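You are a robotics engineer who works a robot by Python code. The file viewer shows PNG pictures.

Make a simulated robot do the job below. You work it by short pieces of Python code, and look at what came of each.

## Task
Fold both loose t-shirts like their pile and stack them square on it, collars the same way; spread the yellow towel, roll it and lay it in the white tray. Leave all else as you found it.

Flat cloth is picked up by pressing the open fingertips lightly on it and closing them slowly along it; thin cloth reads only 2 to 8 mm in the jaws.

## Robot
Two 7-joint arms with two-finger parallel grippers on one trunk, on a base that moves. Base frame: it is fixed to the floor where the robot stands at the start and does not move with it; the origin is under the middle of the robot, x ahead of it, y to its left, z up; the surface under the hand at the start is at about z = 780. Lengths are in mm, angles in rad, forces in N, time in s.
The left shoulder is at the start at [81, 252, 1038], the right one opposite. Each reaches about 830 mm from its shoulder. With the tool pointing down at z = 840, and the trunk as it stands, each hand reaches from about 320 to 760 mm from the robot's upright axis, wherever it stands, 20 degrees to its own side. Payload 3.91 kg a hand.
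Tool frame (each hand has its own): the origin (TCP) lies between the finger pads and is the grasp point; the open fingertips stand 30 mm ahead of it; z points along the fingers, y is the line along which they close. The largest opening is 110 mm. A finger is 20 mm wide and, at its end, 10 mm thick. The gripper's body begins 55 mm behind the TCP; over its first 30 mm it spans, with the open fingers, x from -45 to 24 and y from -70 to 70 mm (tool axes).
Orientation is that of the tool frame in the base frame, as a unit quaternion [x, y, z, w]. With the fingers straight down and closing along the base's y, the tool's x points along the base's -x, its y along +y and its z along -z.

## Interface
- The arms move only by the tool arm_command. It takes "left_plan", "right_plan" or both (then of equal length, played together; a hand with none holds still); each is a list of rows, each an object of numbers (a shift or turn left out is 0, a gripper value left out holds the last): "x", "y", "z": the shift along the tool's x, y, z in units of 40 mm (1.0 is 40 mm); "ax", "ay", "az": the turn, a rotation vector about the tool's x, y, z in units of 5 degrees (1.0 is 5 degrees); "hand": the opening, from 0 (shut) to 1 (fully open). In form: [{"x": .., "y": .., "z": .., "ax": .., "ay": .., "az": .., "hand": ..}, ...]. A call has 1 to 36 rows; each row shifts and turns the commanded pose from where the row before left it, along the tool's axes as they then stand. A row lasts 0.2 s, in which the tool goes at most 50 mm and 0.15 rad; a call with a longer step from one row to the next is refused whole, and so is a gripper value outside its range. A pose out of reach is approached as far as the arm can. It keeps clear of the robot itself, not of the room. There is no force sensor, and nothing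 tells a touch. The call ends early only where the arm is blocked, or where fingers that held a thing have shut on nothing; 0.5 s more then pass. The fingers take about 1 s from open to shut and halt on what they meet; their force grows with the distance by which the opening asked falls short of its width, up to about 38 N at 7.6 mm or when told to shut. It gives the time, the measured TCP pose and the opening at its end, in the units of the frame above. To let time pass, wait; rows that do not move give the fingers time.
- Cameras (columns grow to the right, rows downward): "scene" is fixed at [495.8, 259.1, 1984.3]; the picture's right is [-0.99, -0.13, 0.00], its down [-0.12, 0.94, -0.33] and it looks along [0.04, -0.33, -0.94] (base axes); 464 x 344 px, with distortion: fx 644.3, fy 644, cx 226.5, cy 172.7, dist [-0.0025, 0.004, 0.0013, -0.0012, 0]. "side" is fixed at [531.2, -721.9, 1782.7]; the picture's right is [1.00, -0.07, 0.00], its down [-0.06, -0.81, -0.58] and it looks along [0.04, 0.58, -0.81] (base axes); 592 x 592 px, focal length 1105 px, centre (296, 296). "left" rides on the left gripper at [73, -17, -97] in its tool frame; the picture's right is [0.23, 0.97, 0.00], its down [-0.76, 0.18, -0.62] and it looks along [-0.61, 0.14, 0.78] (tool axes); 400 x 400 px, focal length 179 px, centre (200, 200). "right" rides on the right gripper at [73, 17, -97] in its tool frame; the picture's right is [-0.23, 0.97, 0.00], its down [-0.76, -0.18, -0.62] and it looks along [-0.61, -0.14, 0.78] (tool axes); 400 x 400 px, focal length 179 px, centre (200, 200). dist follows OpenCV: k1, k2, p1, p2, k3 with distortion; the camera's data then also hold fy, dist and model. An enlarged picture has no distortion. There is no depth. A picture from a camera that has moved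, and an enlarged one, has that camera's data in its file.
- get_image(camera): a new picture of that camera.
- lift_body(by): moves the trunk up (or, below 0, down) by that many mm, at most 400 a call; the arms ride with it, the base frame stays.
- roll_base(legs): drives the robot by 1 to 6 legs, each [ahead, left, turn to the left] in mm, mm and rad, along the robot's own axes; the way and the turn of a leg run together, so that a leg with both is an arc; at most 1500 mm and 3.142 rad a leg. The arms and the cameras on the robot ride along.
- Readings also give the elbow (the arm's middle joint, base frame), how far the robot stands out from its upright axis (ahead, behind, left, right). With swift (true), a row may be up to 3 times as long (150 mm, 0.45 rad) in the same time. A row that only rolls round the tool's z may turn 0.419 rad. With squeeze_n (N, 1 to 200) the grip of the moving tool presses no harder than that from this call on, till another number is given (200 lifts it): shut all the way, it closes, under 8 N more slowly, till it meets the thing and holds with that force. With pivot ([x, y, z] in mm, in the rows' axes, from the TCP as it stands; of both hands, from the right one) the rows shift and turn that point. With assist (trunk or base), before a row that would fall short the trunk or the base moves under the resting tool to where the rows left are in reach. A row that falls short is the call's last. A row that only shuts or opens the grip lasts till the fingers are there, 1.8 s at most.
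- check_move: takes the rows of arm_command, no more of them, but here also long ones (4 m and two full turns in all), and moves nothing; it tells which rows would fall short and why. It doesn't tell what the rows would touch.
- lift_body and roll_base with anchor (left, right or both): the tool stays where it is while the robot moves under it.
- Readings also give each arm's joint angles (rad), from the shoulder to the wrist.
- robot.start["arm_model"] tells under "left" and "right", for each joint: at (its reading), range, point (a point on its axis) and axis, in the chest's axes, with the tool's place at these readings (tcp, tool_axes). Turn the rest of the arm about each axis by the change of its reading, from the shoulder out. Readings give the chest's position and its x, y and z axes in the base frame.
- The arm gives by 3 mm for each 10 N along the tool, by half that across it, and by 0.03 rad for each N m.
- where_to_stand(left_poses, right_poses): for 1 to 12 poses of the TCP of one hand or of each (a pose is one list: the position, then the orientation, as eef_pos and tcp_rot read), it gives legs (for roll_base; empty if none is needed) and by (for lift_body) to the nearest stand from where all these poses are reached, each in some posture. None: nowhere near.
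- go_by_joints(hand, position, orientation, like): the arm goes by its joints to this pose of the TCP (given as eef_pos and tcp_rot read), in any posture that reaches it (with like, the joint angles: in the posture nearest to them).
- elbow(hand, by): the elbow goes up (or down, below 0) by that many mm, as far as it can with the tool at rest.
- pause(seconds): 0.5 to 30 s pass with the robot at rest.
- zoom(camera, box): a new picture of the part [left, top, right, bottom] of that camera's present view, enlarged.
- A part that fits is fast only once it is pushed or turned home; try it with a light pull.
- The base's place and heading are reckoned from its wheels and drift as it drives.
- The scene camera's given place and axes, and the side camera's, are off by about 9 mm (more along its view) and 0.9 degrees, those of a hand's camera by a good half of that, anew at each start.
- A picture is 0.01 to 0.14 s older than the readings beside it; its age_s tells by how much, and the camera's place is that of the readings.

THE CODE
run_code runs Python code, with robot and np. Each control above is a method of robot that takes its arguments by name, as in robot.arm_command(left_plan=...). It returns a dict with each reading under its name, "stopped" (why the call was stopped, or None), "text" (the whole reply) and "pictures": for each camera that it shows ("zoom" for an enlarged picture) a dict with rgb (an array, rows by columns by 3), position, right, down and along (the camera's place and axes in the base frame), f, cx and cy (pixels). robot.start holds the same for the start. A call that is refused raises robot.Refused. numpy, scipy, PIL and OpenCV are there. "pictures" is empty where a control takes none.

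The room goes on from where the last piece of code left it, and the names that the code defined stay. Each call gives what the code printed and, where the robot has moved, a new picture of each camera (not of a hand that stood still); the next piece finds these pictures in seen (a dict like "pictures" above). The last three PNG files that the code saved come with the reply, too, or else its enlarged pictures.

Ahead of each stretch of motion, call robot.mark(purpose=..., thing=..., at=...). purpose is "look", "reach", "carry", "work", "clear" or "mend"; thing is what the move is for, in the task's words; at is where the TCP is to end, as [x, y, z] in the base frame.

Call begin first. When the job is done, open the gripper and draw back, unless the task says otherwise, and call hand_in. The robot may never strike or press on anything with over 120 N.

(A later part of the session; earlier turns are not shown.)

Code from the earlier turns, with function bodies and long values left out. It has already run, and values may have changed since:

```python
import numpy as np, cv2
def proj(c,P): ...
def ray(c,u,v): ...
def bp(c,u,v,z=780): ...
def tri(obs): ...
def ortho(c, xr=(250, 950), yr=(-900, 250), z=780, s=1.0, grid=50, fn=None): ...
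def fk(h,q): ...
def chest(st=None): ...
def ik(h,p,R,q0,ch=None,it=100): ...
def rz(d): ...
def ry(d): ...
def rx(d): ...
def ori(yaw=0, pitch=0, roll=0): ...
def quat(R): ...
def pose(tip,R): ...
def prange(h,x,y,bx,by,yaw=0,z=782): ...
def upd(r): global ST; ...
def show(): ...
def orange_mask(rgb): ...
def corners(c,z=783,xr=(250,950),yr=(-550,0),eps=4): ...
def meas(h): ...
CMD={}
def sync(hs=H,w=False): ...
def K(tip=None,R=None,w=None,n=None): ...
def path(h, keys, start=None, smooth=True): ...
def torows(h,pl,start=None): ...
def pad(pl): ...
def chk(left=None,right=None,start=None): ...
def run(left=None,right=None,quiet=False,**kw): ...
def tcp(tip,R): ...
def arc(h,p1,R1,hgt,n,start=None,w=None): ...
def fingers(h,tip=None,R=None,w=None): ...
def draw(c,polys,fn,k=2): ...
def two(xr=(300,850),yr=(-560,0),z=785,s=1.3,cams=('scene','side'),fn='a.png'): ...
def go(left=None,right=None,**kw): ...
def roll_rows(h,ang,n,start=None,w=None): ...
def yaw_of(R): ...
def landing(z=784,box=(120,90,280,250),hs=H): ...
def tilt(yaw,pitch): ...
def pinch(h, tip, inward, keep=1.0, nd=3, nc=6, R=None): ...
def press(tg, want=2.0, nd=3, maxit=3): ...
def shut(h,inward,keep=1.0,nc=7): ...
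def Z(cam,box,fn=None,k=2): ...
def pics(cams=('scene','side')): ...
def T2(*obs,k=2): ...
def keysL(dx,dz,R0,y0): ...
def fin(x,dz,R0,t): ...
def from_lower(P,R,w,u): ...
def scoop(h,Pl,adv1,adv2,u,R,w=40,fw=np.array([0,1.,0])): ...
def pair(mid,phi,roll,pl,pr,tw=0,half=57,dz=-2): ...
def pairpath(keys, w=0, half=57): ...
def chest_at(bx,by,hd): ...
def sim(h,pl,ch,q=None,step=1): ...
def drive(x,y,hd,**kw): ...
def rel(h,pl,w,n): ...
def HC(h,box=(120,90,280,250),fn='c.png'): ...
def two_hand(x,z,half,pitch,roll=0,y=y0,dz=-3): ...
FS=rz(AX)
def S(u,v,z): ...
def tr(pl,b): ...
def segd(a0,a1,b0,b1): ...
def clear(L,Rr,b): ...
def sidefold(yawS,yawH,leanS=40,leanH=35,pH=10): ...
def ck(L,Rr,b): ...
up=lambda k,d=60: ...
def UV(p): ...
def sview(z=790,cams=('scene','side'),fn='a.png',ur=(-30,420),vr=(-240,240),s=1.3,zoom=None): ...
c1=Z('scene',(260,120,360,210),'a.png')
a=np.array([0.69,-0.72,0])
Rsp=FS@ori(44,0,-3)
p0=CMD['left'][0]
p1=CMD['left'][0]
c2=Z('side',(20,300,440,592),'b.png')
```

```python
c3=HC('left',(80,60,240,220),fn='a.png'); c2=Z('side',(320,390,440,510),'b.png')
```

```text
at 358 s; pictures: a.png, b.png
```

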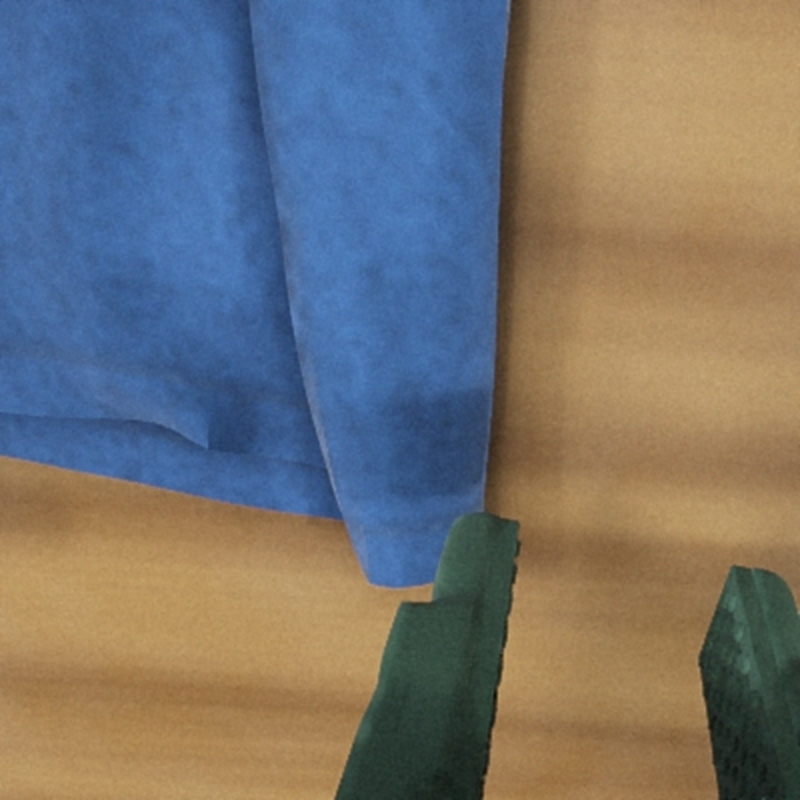

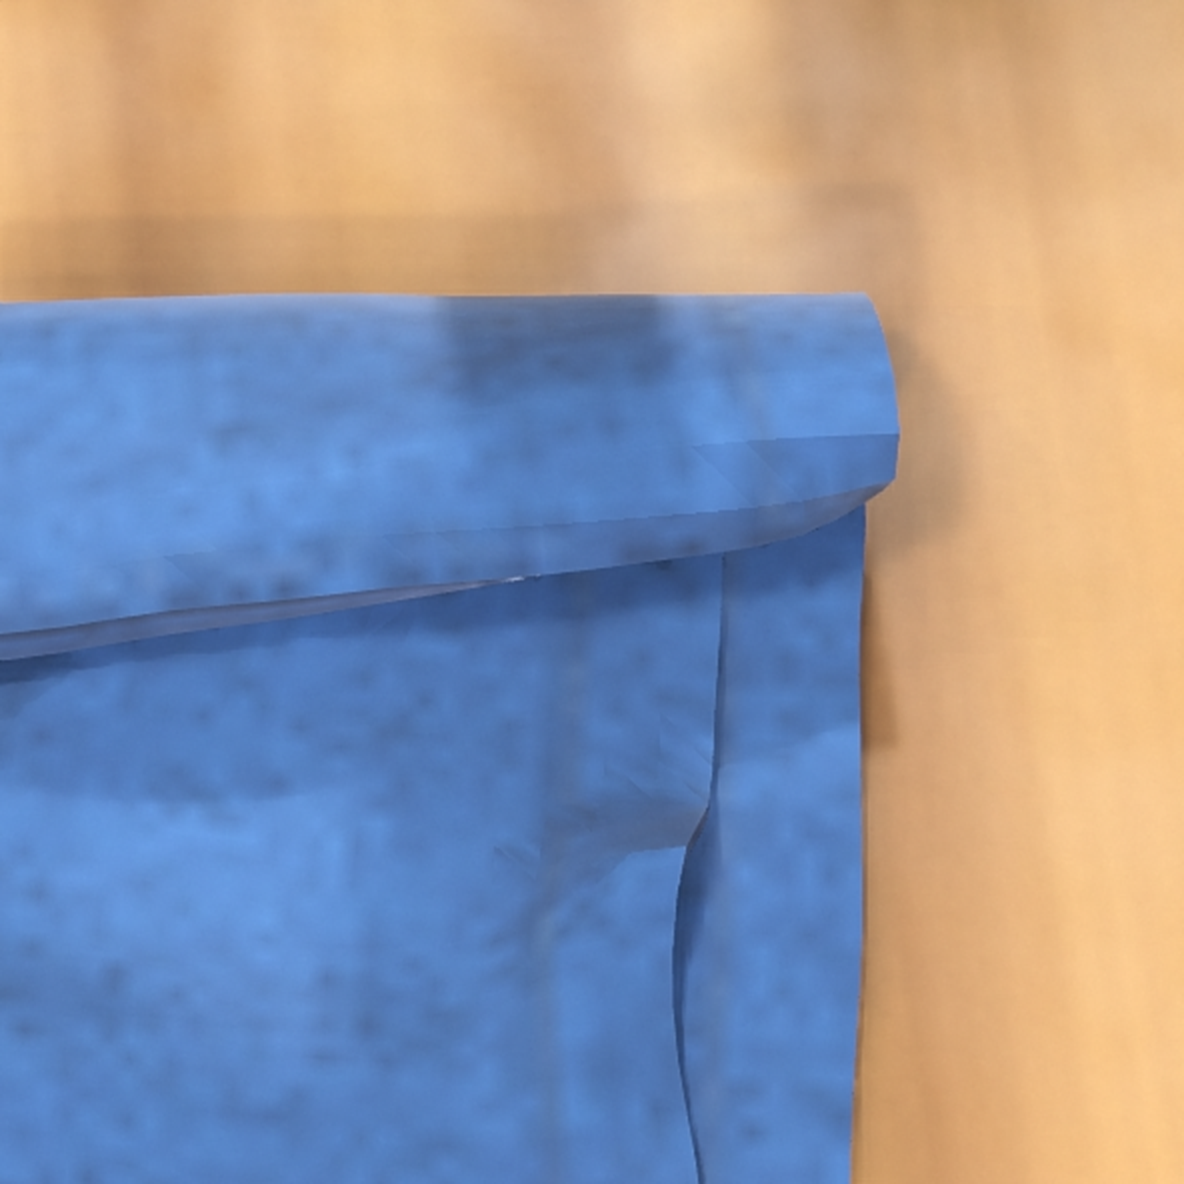

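```python
print('corner',UV(T2((c3,(368,582)),(c2,(898,436)))[0]),T2((c3,(368,582)),(c2,(898,436)))[1])
print('body hem meet',UV(bp(c3,342/2,520/2,783)),UV(bp(c2,864/2,510/2,783)))
print('back hem wrinkle',UV(bp(c3,207/2,447/2,786)),UV(bp(c2,712/2,800/2,786)))
for z in (787,792,797): print(z,'apex L',UV(bp(c3,487/2,480/2,z)),'apex side',UV(bp(c2,760/2,293/2,z)),'edge L',UV(bp(c3,325/2,450/2,z)),'edge side',UV(bp(c2,700/2,555/2,z)))
```

```text
corner [382.8  77.1 806. ] 2.6
body hem meet [383.   66.6 783. ] [378.7  78.6 783. ]
back hem wrinkle [369.7  35.8 786. ] [363.8  42.7 786. ]
787 apex L [362.6 100.5 787. ] apex side [367.1 101.1 787. ] edge L [363.8  62.9 787. ] edge side [361.7  69.9 787. ]
792 apex L [360.3 100.8 792. ] apex side [366.8  98.2 792. ] edge L [361.5  64.1 792. ] edge side [361.5  67.2 792. ]
797 apex L [358.1 101.  797. ] apex side [366.5  95.4 797. ] edge L [359.2  65.2 797. ] edge side [361.2  64.5 797. ]
at 358 s; pictures: none, as the robot has not moved
```

```python
robot.mark(purpose='work',thing='blue t-shirt',at=[665,-215,820])
Rv=FS@ori(0,0,0)
go(path('left',[K(S(358,88,818),Rv,0,n=5),K(S(358,86,791),n=3),K(S(358,66,789),n=3),K(S(358,46,788),n=3),K(n=1)]),None)
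c3=HC('left',(80,20,320,260),fn='c.png'); c2=Z('side',(240,380,452,592),'b.png')
```

```text
left tip [ 661.7 -215.8  788.5] err [-0.2  0.2  0.5] rot err 0.3 w 0.0 q [ 2.18  0.04 -1.76  0.8   1.72 -1.45  0.74]
t 361.1 chest [65.7, -176.7, 1049.2]
at 361 s; pictures: scene, left, side, c.png, b.png
```

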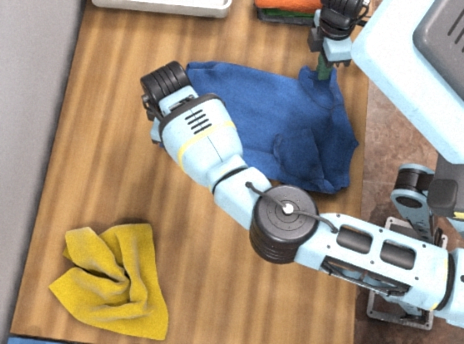

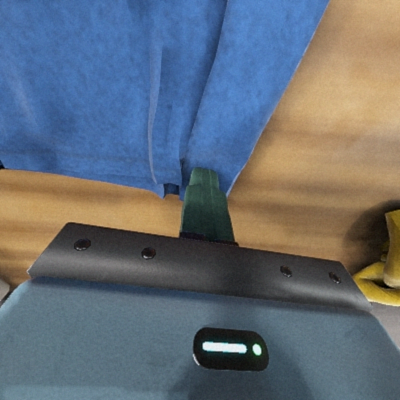

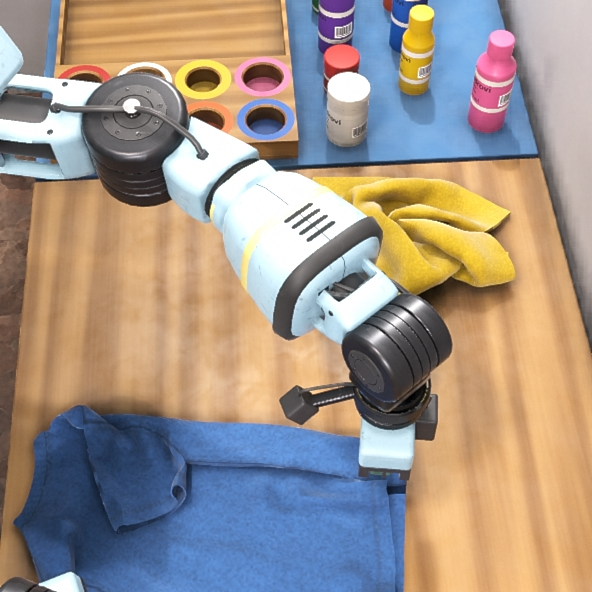

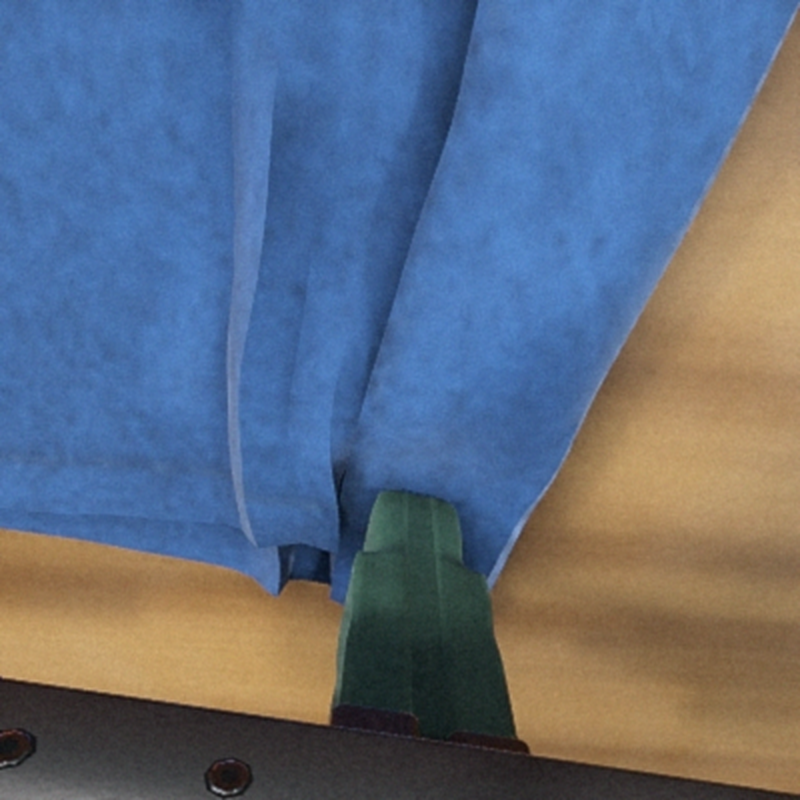

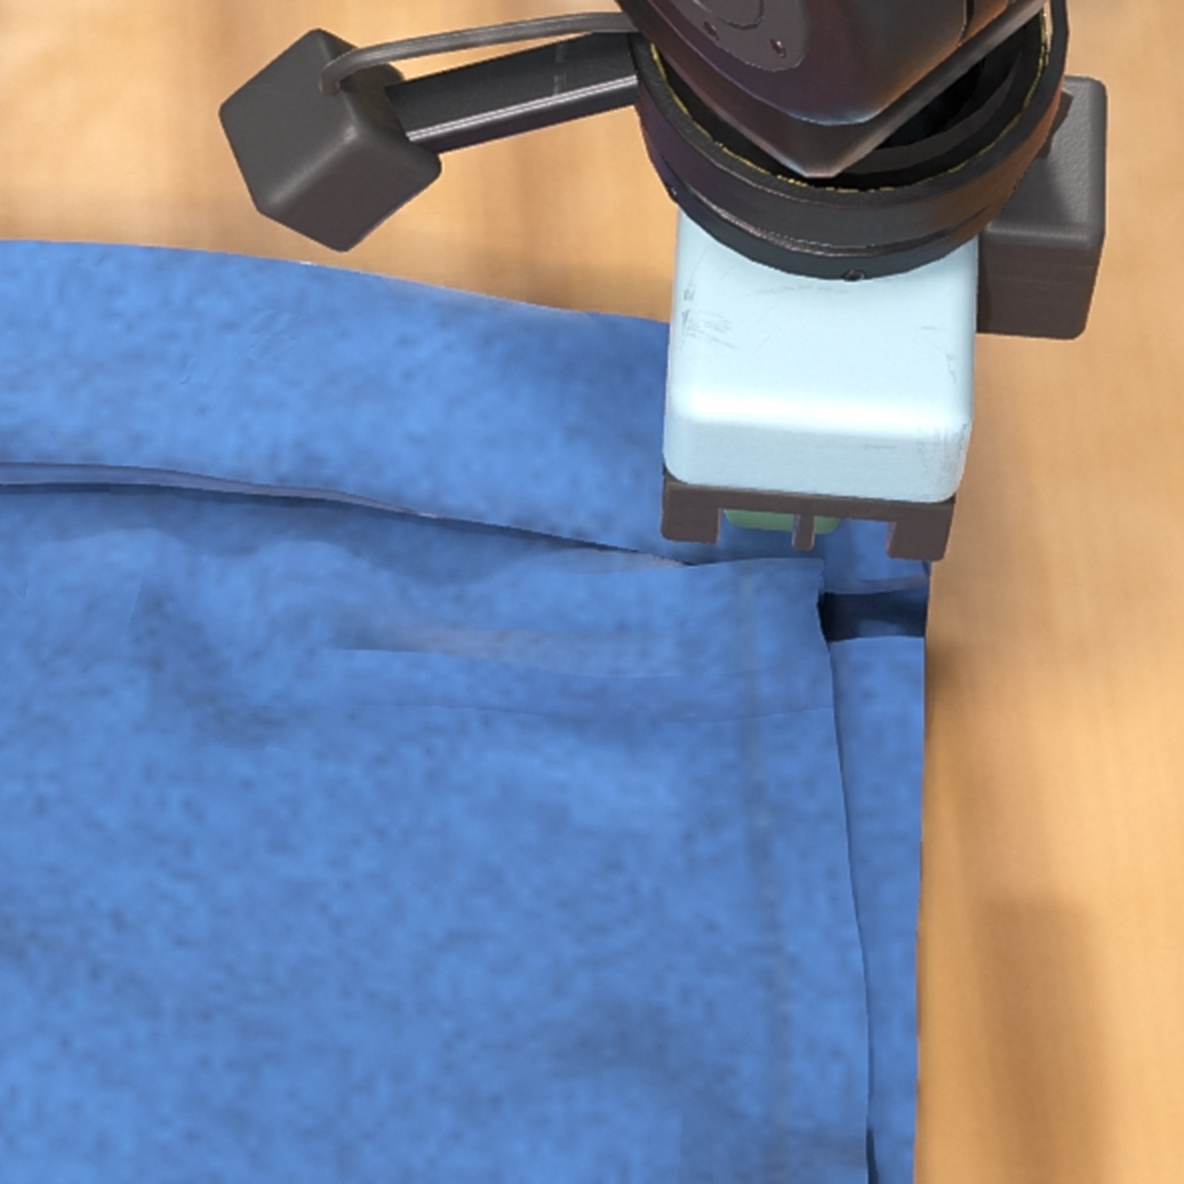

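```python
print('apex',UV(bp(HC('left',(80,20,320,260)),540/2,500/2,787)))
go(path('left',[K(S(358,46,784),n=2),K(S(358,57,784),n=3),K(n=1)]),None)
c3=HC('left',(80,20,320,260),fn='c.png'); c2=Z('side',(240,380,452,592),'b.png')
print('apex',UV(bp(c3,540/2,500/2,787)))
```

```text
apex [342.9  77.  787. ]
left tip [ 663.5 -204.7  785.3] err [-0.   0.5  1.3] rot err 0.3 w 0.0 q [ 2.18  0.08 -1.75  0.84  1.71 -1.44  0.75]
t 362.5 chest [65.5, -176.6, 1049.2]
apex [341.6  86.9 787. ]
at 362 s; pictures: scene, left, side, c.png, b.png
```

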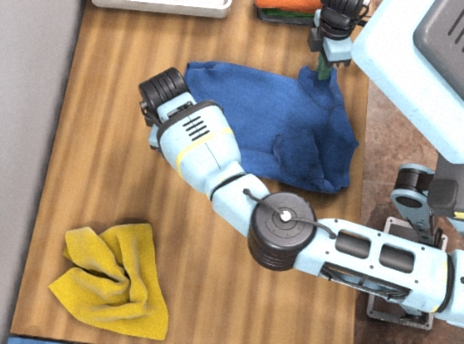

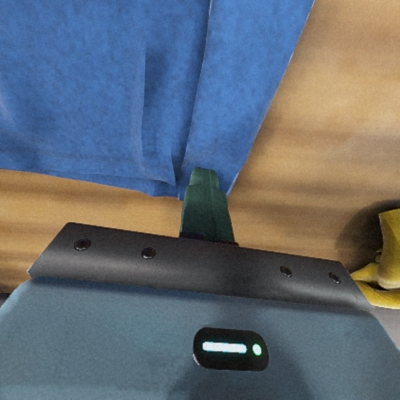

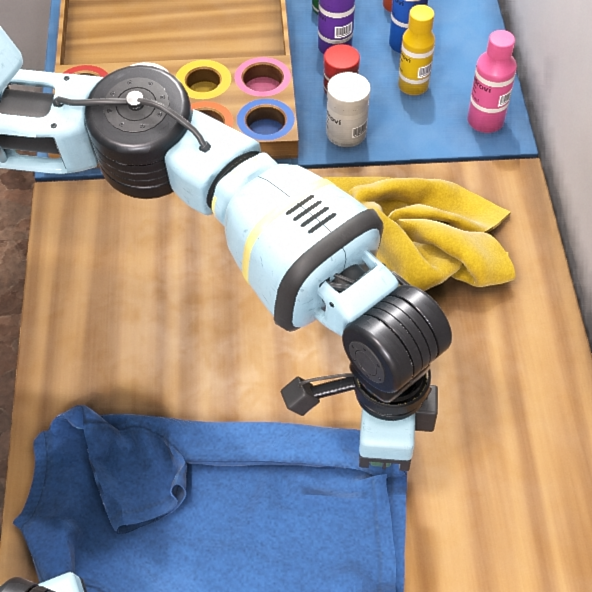

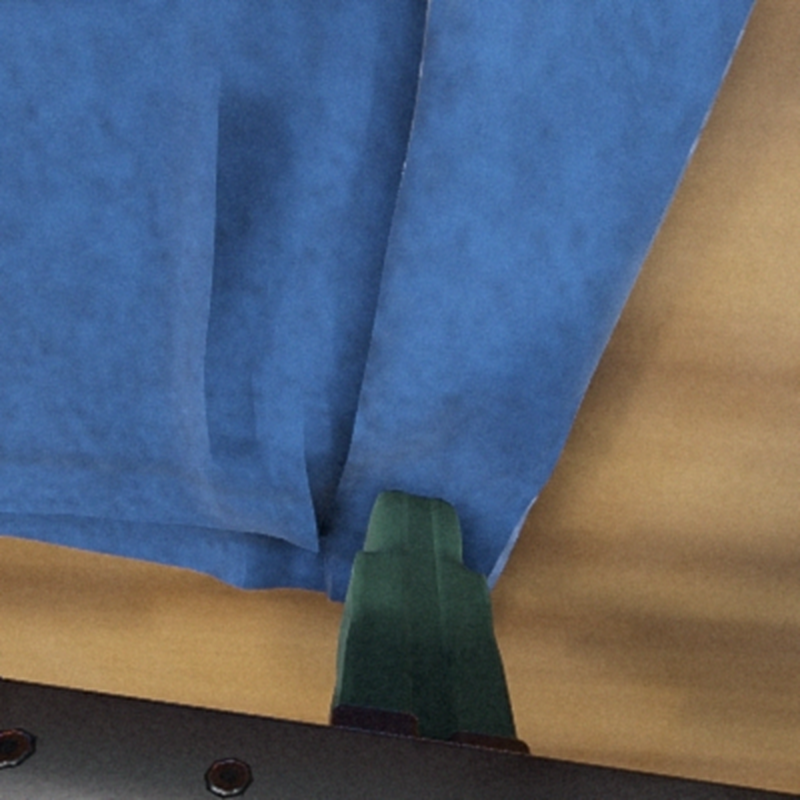

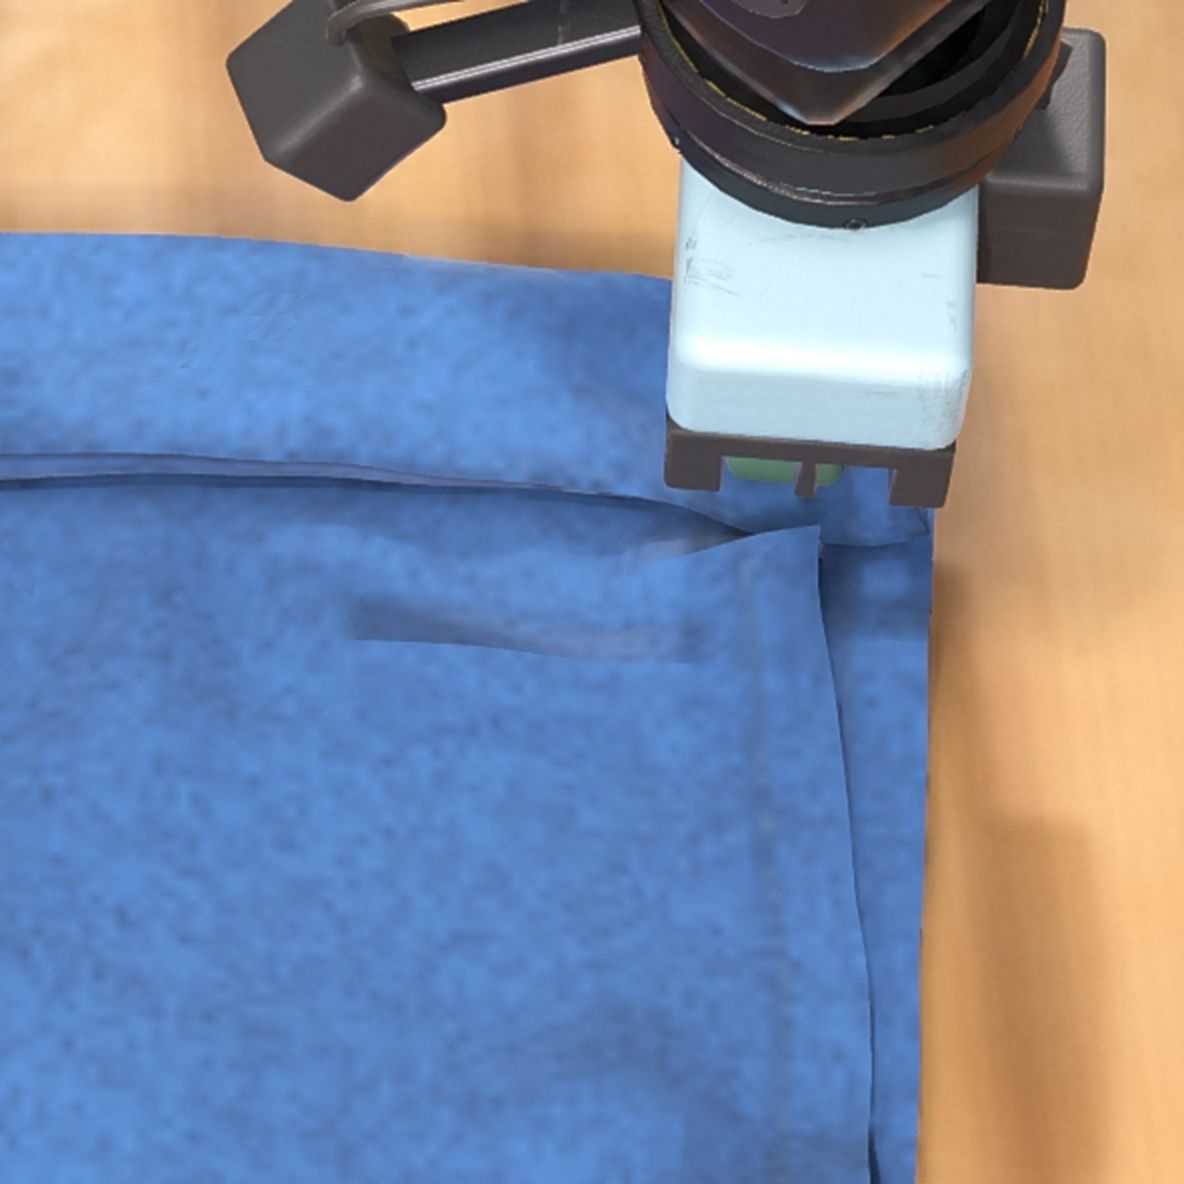

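```python
robot.mark(purpose='work',thing='blue t-shirt',at=[413,-235,845])
Rf=arc('right',S(114,-14,818),FS@ori(-26,0,-18),64,14)
go(None,Rf)
sview(790,cams=('scene','side','left','right'),s=1.2)
c1=Z('scene',(150,40,370,200),'b.png')
```

```text
right tip [ 410.7 -238.8  818.7] err [-0.9  0.1  0.7] rot err 0.4 w 5.2 q [ 2.34  0.08 -1.8   1.67 -1.28  1.63 -1.14]
t 365.7 chest [65.1, -176.6, 1050.6]
at 366 s; pictures: scene, right, side, a.png, b.png
```

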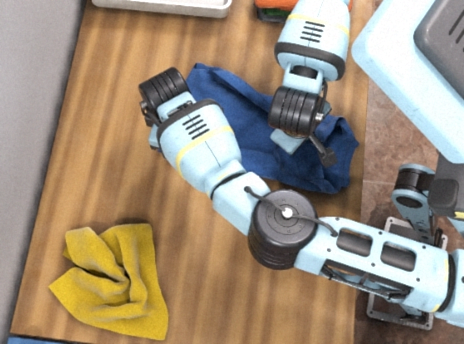

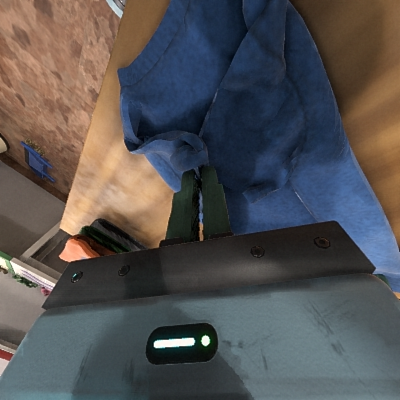

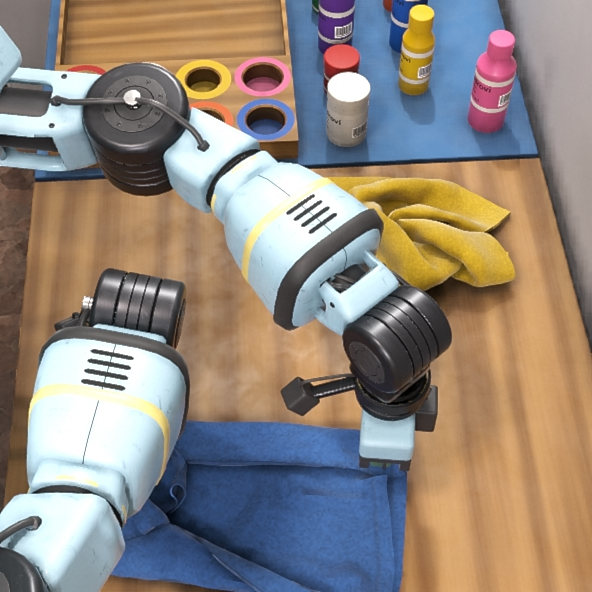

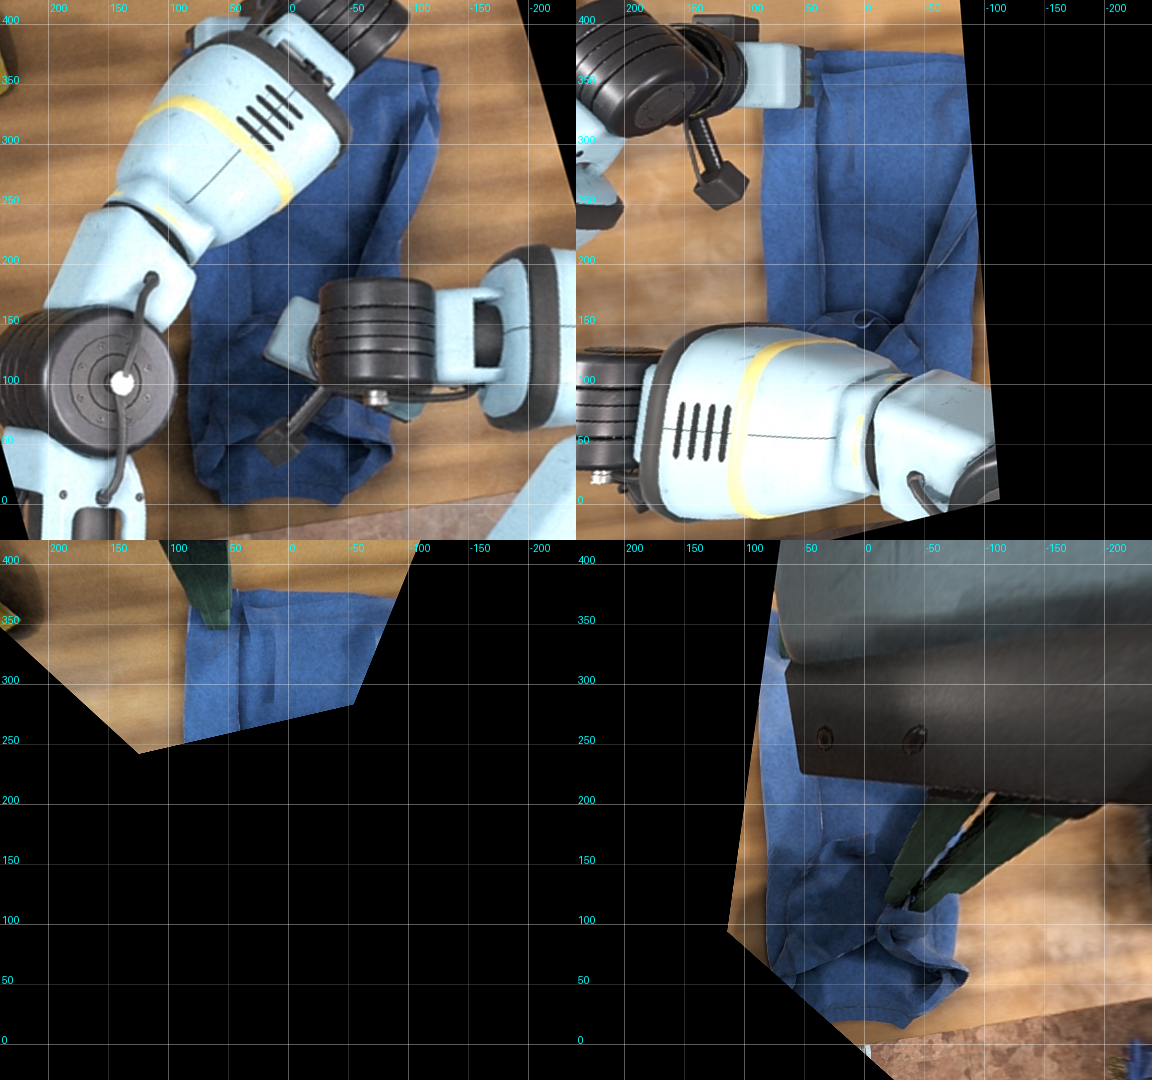

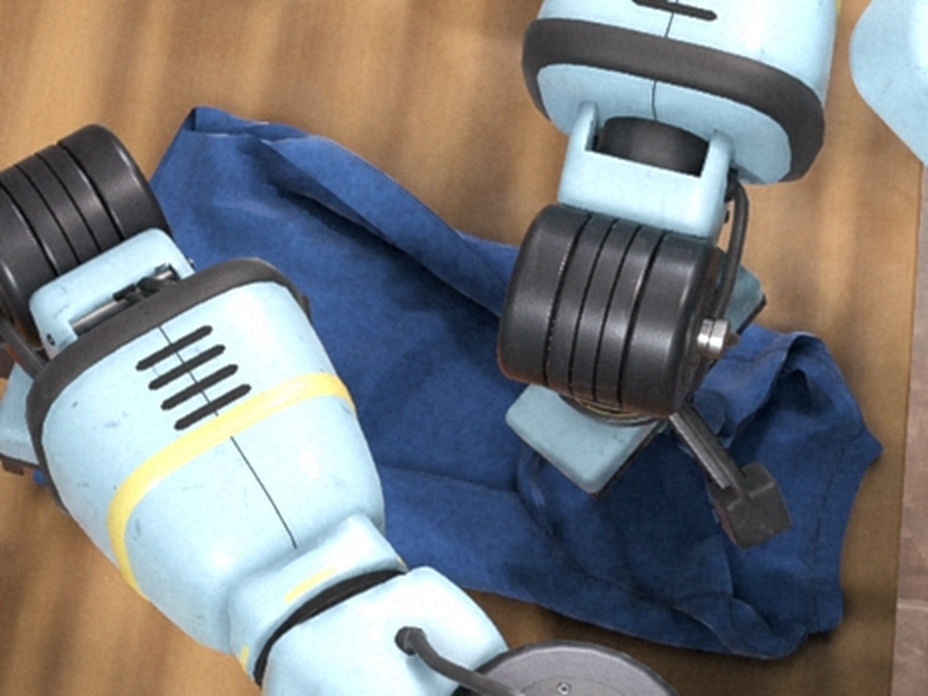

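```python
R1=FS@ori(-30,0,-18)
go(None,path('right',[K(S(112,6,800),R1,n=4),K(S(112,7,800),w=18,n=3),K(S(116,14,812),w=18,n=2),K(S(116,14,845),FS@ori(-32,0,-6),w=14,n=2),K(S(96,-35,850),FS@ori(-34,0,2),w=0,n=4)]))
c4=HC('right',(80,40,320,280),fn='c.png'); c1=Z('scene',(250,90,370,200),'b.png')
sview(795,cams=('scene','right'),s=2,ur=(-20,250),vr=(-150,150))
```

```text
right tip [ 390.  -256.3  851.2] err [-0.7  0.6  1.2] rot err 0.4 w 0.0 q [ 2.4   0.37 -1.71  2.07 -1.42  1.39 -0.87]
t 369.3 chest [65.6, -176.6, 1048.9]
at 369 s; pictures: scene, right, side, c.png, b.png, a.png
```

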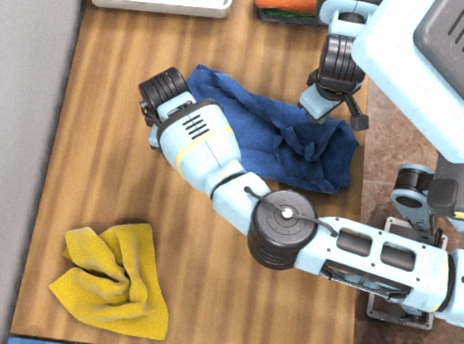

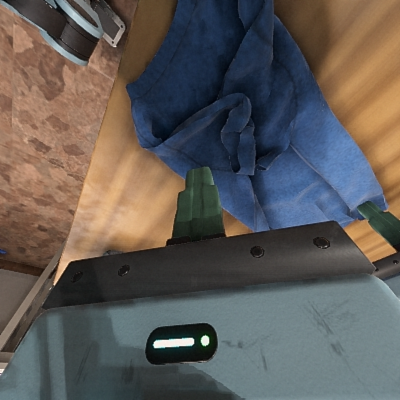

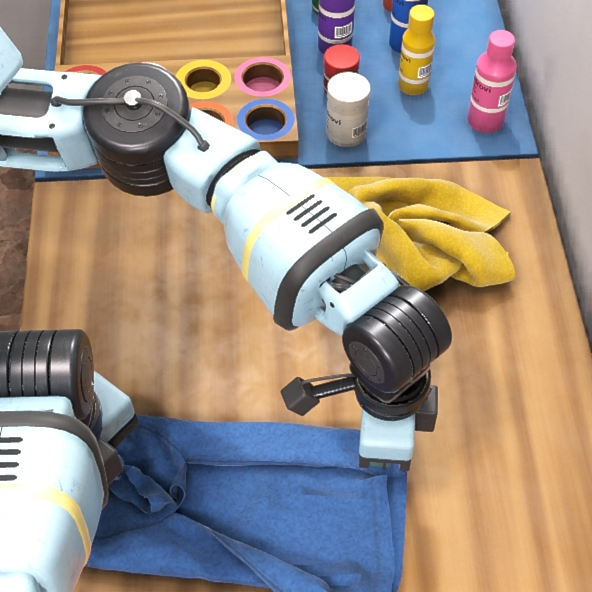

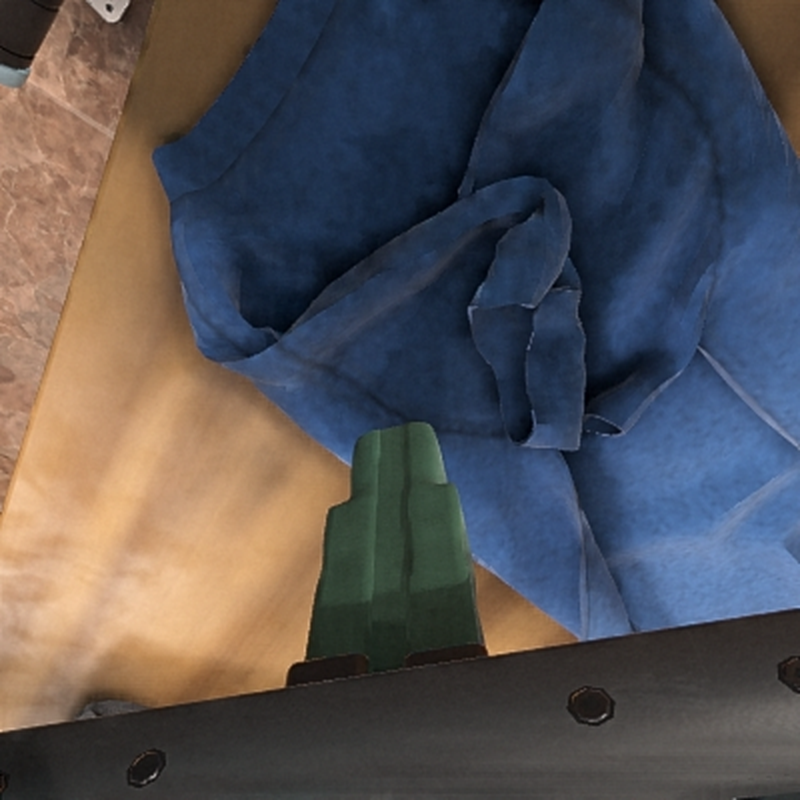

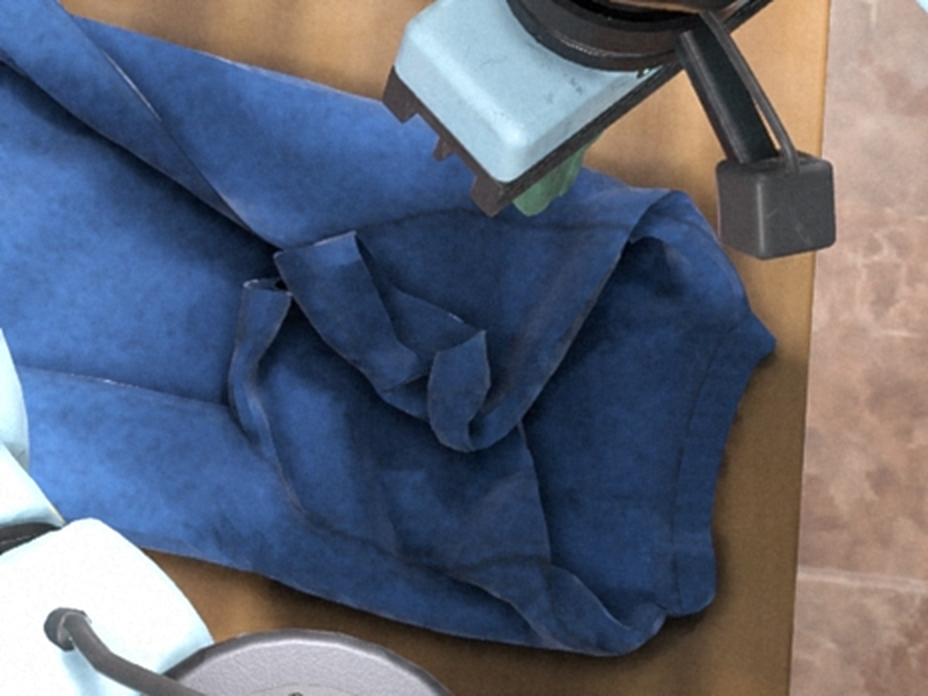

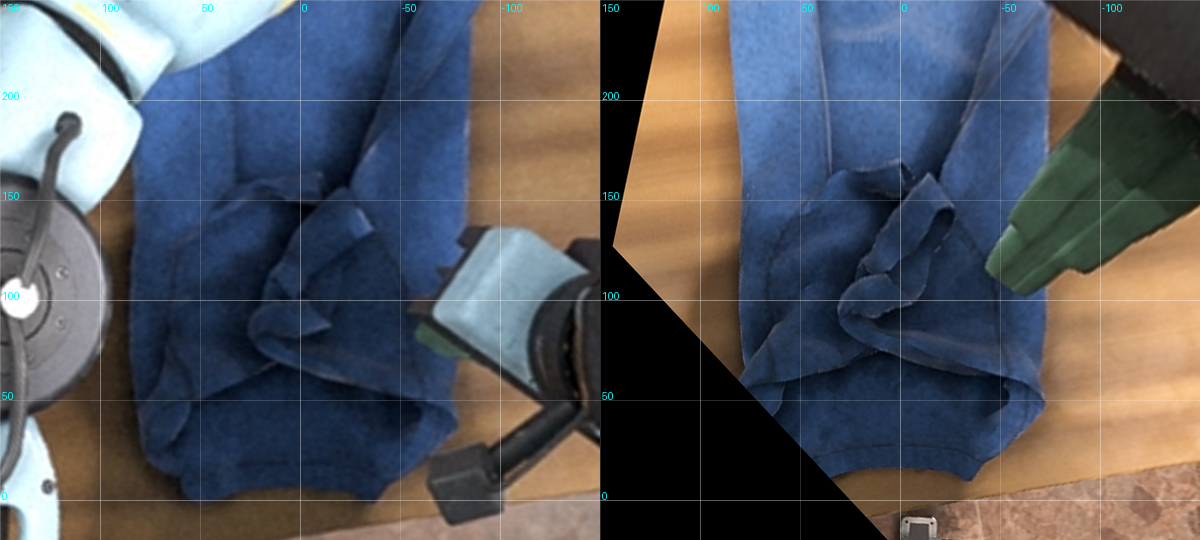

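```python
a=np.array([0.42,0.907,0]); Rsp=FS@ori(-25,0,4)
robot.mark(purpose='work',thing='blue t-shirt',at=[415,-220,815])
go(None,path('right',[K(S(105,-30,822),Rsp,0,n=3),K(S(105,-30,792),n=2)]),quiet=True)
press({'right':S(105,-30,779)},want=1.2,nd=2,maxit=2)
p0=CMD['right'][0]
go(None,path('right',[K(p0+FS@a*38+[0,0,3],w=76,n=10),K(n=1)],smooth=False))
c4=HC('right',(80,40,320,280),fn='c.png'); c1=Z('scene',(250,90,370,200),'b.png')
```

```text
held back {'right': np.float64(2.6)} {'right': np.float64(781.6)}
right tip [ 421.2 -222.5  783. ] err [-0.1 -0.8  1. ] rot err 0.5 w 76.2 q [ 2.26  0.25 -1.79  1.91 -1.57  1.3  -1.04]
t 373.7 chest [65.1, -176.6, 1049.7]
at 374 s; pictures: scene, right, side, c.png, b.png
```

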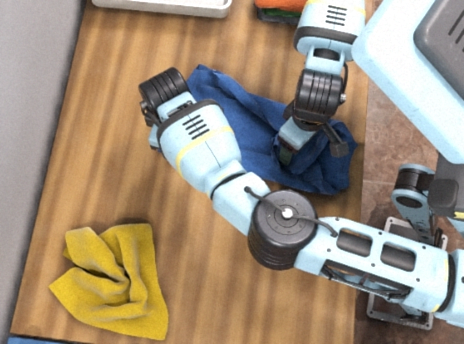

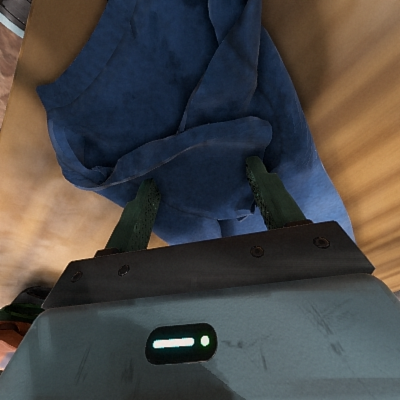

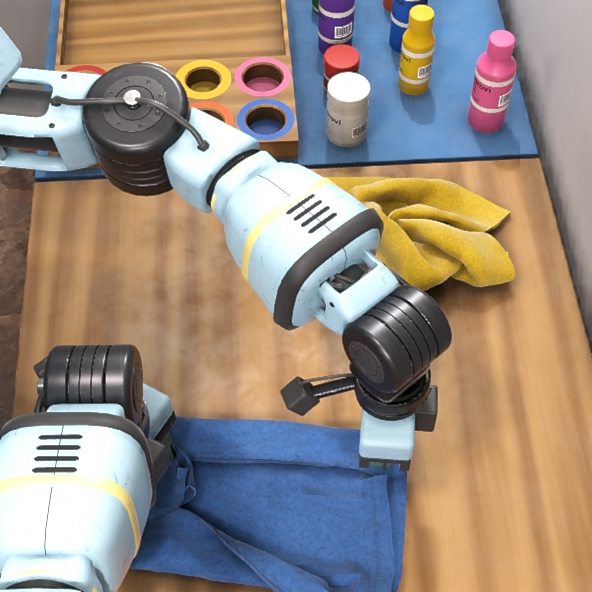

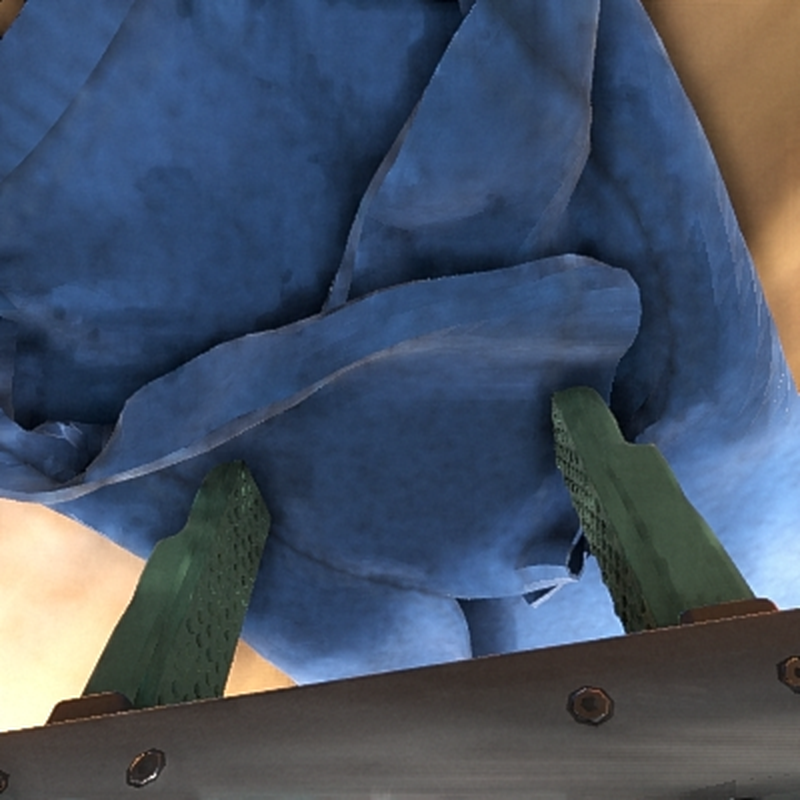

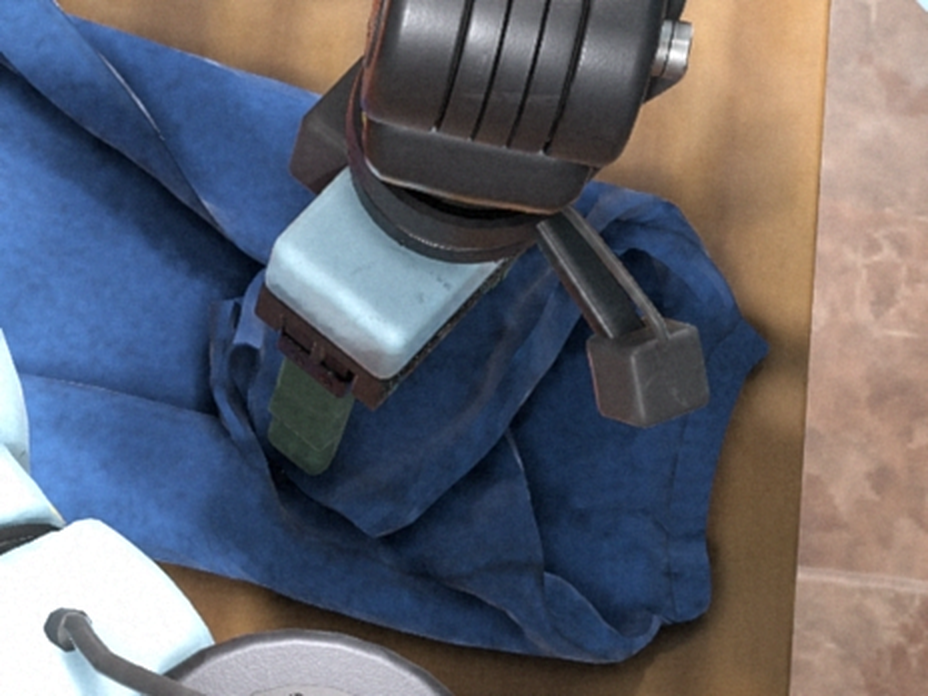

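```python
p1=CMD['right'][0]
robot.mark(purpose='reach',thing='blue t-shirt',at=[635,-375,880])
go(None,path('right',[K(p1+[0,0,45],n=3),K(S(200,-80,870),FS@ori(-12,0,0),50,n=5),K(S(345,-122,850),FS@ori(0,0,0),34,n=6)]))
c4=HC('right',(100,0,320,220),fn='c.png'); c1=Z('scene',(170,50,290,150),'b.png')
sview(790,cams=('scene','side','left','right'),s=1.2)
```

```text
right tip [ 623.9 -380.7  850.3] err [ 0.  -0.5  0.3] rot err 0.4 w 34.0 q [ 2.28  0.27 -1.7   1.05 -1.42  1.55 -2.37]
t 377.0 chest [65.2, -176.7, 1049.1]
at 377 s; pictures: scene, right, side, c.png, b.png, a.png
```

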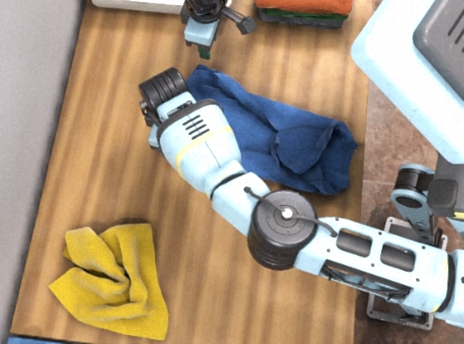

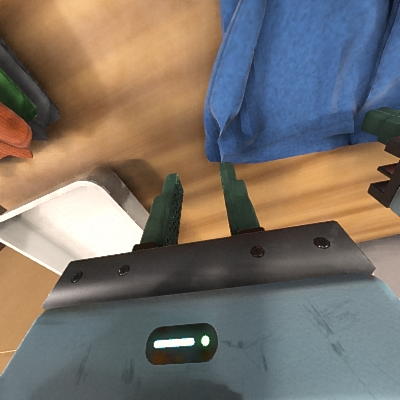

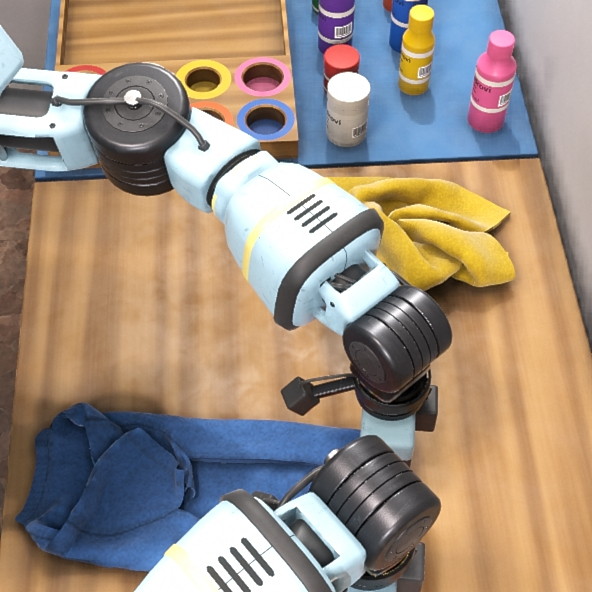

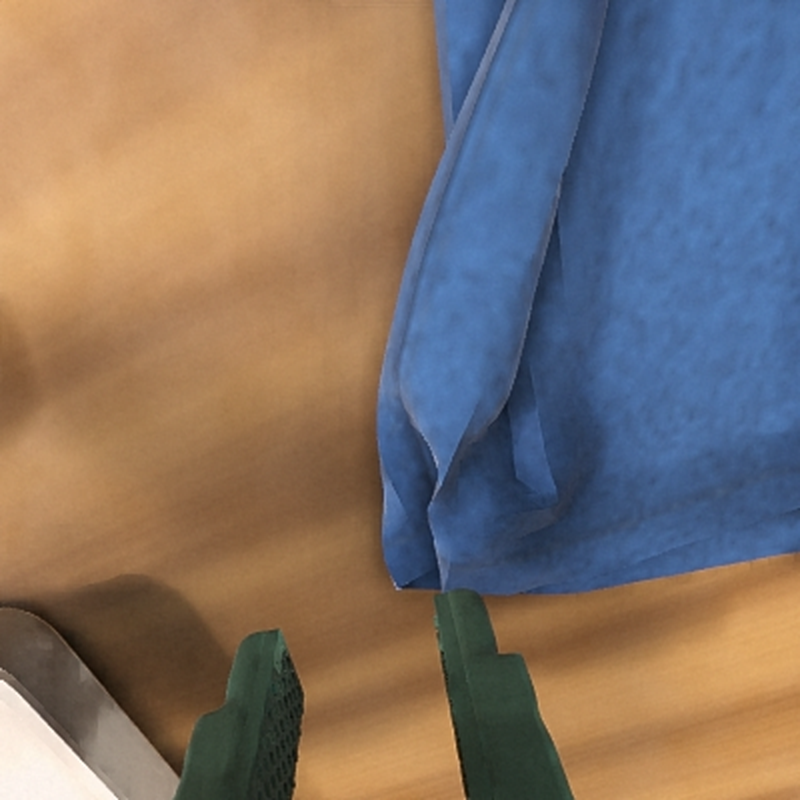

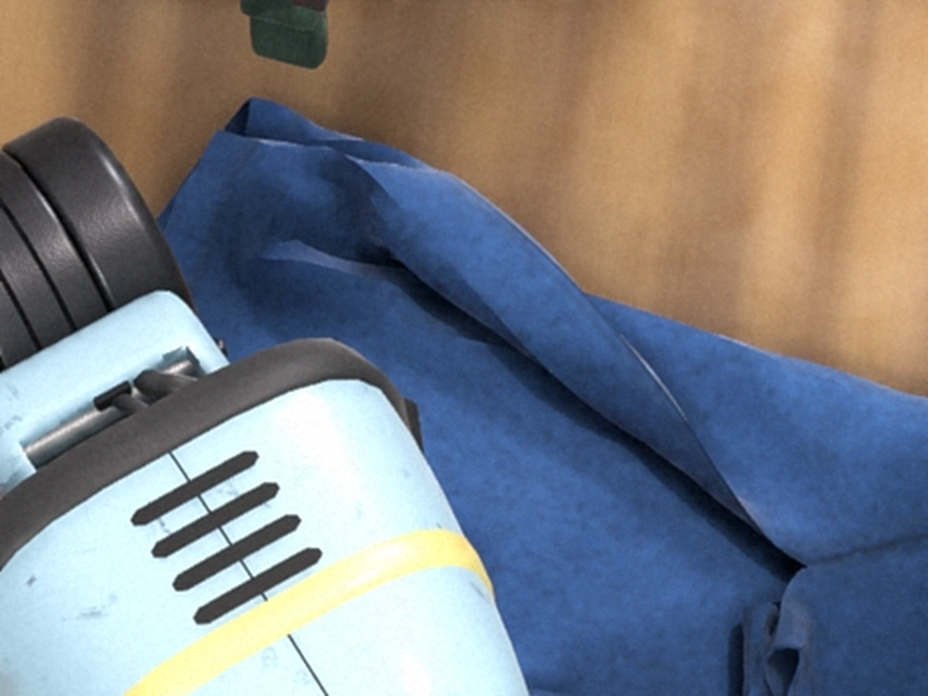

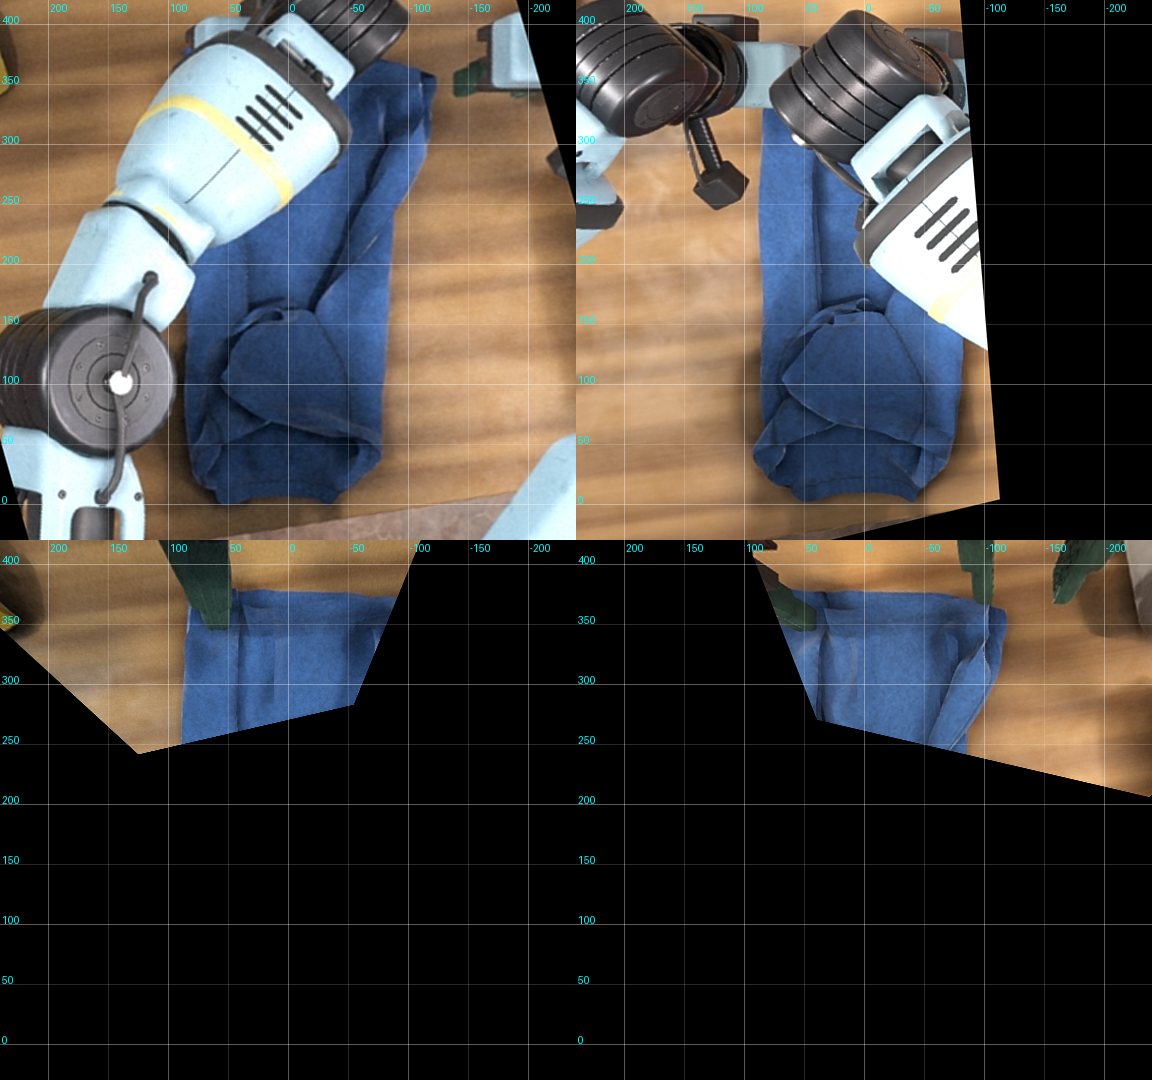

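```python
for nm,a_,b_ in [('outer corner',(252,98),(398,588)),('inner corner',(222,131),(445,590)),('ridge pt',(345,153),(440,472)),('edge top',(445,172),(403,395)),('wrinkle',(293,241),(555,492)),('inner base',(385,245),(505,405))]:
    p,e=T2((c1,a_),(c4,b_)); print(nm,UV(p),e,' right-frame at that z',UV(bp(c4,b_[0]/2,b_[1]/2,p[2]-3)))
```

```text
outer corner [ 354.2 -115.3  806. ] 0.7  right-frame at that z [ 355.7 -116.   803. ]
inner corner [ 358.4 -102.6  804. ] 0.1  right-frame at that z [ 360.5 -102.7  801. ]
ridge pt [320.4 -99.2 818. ] 0.9  right-frame at that z [322.4 -99.2 815. ]
edge top [ 296.9 -103.8  814. ] 6.7  right-frame at that z [ 304.5 -104.7  811. ]
wrinkle [330.4 -71.4 813. ] 3.7  right-frame at that z [335.4 -71.3 810. ]
inner base [307.6 -80.9 806. ] 5.6  right-frame at that z [313.9 -80.7 803. ]
at 377 s; pictures: none, as the robot has not moved
```

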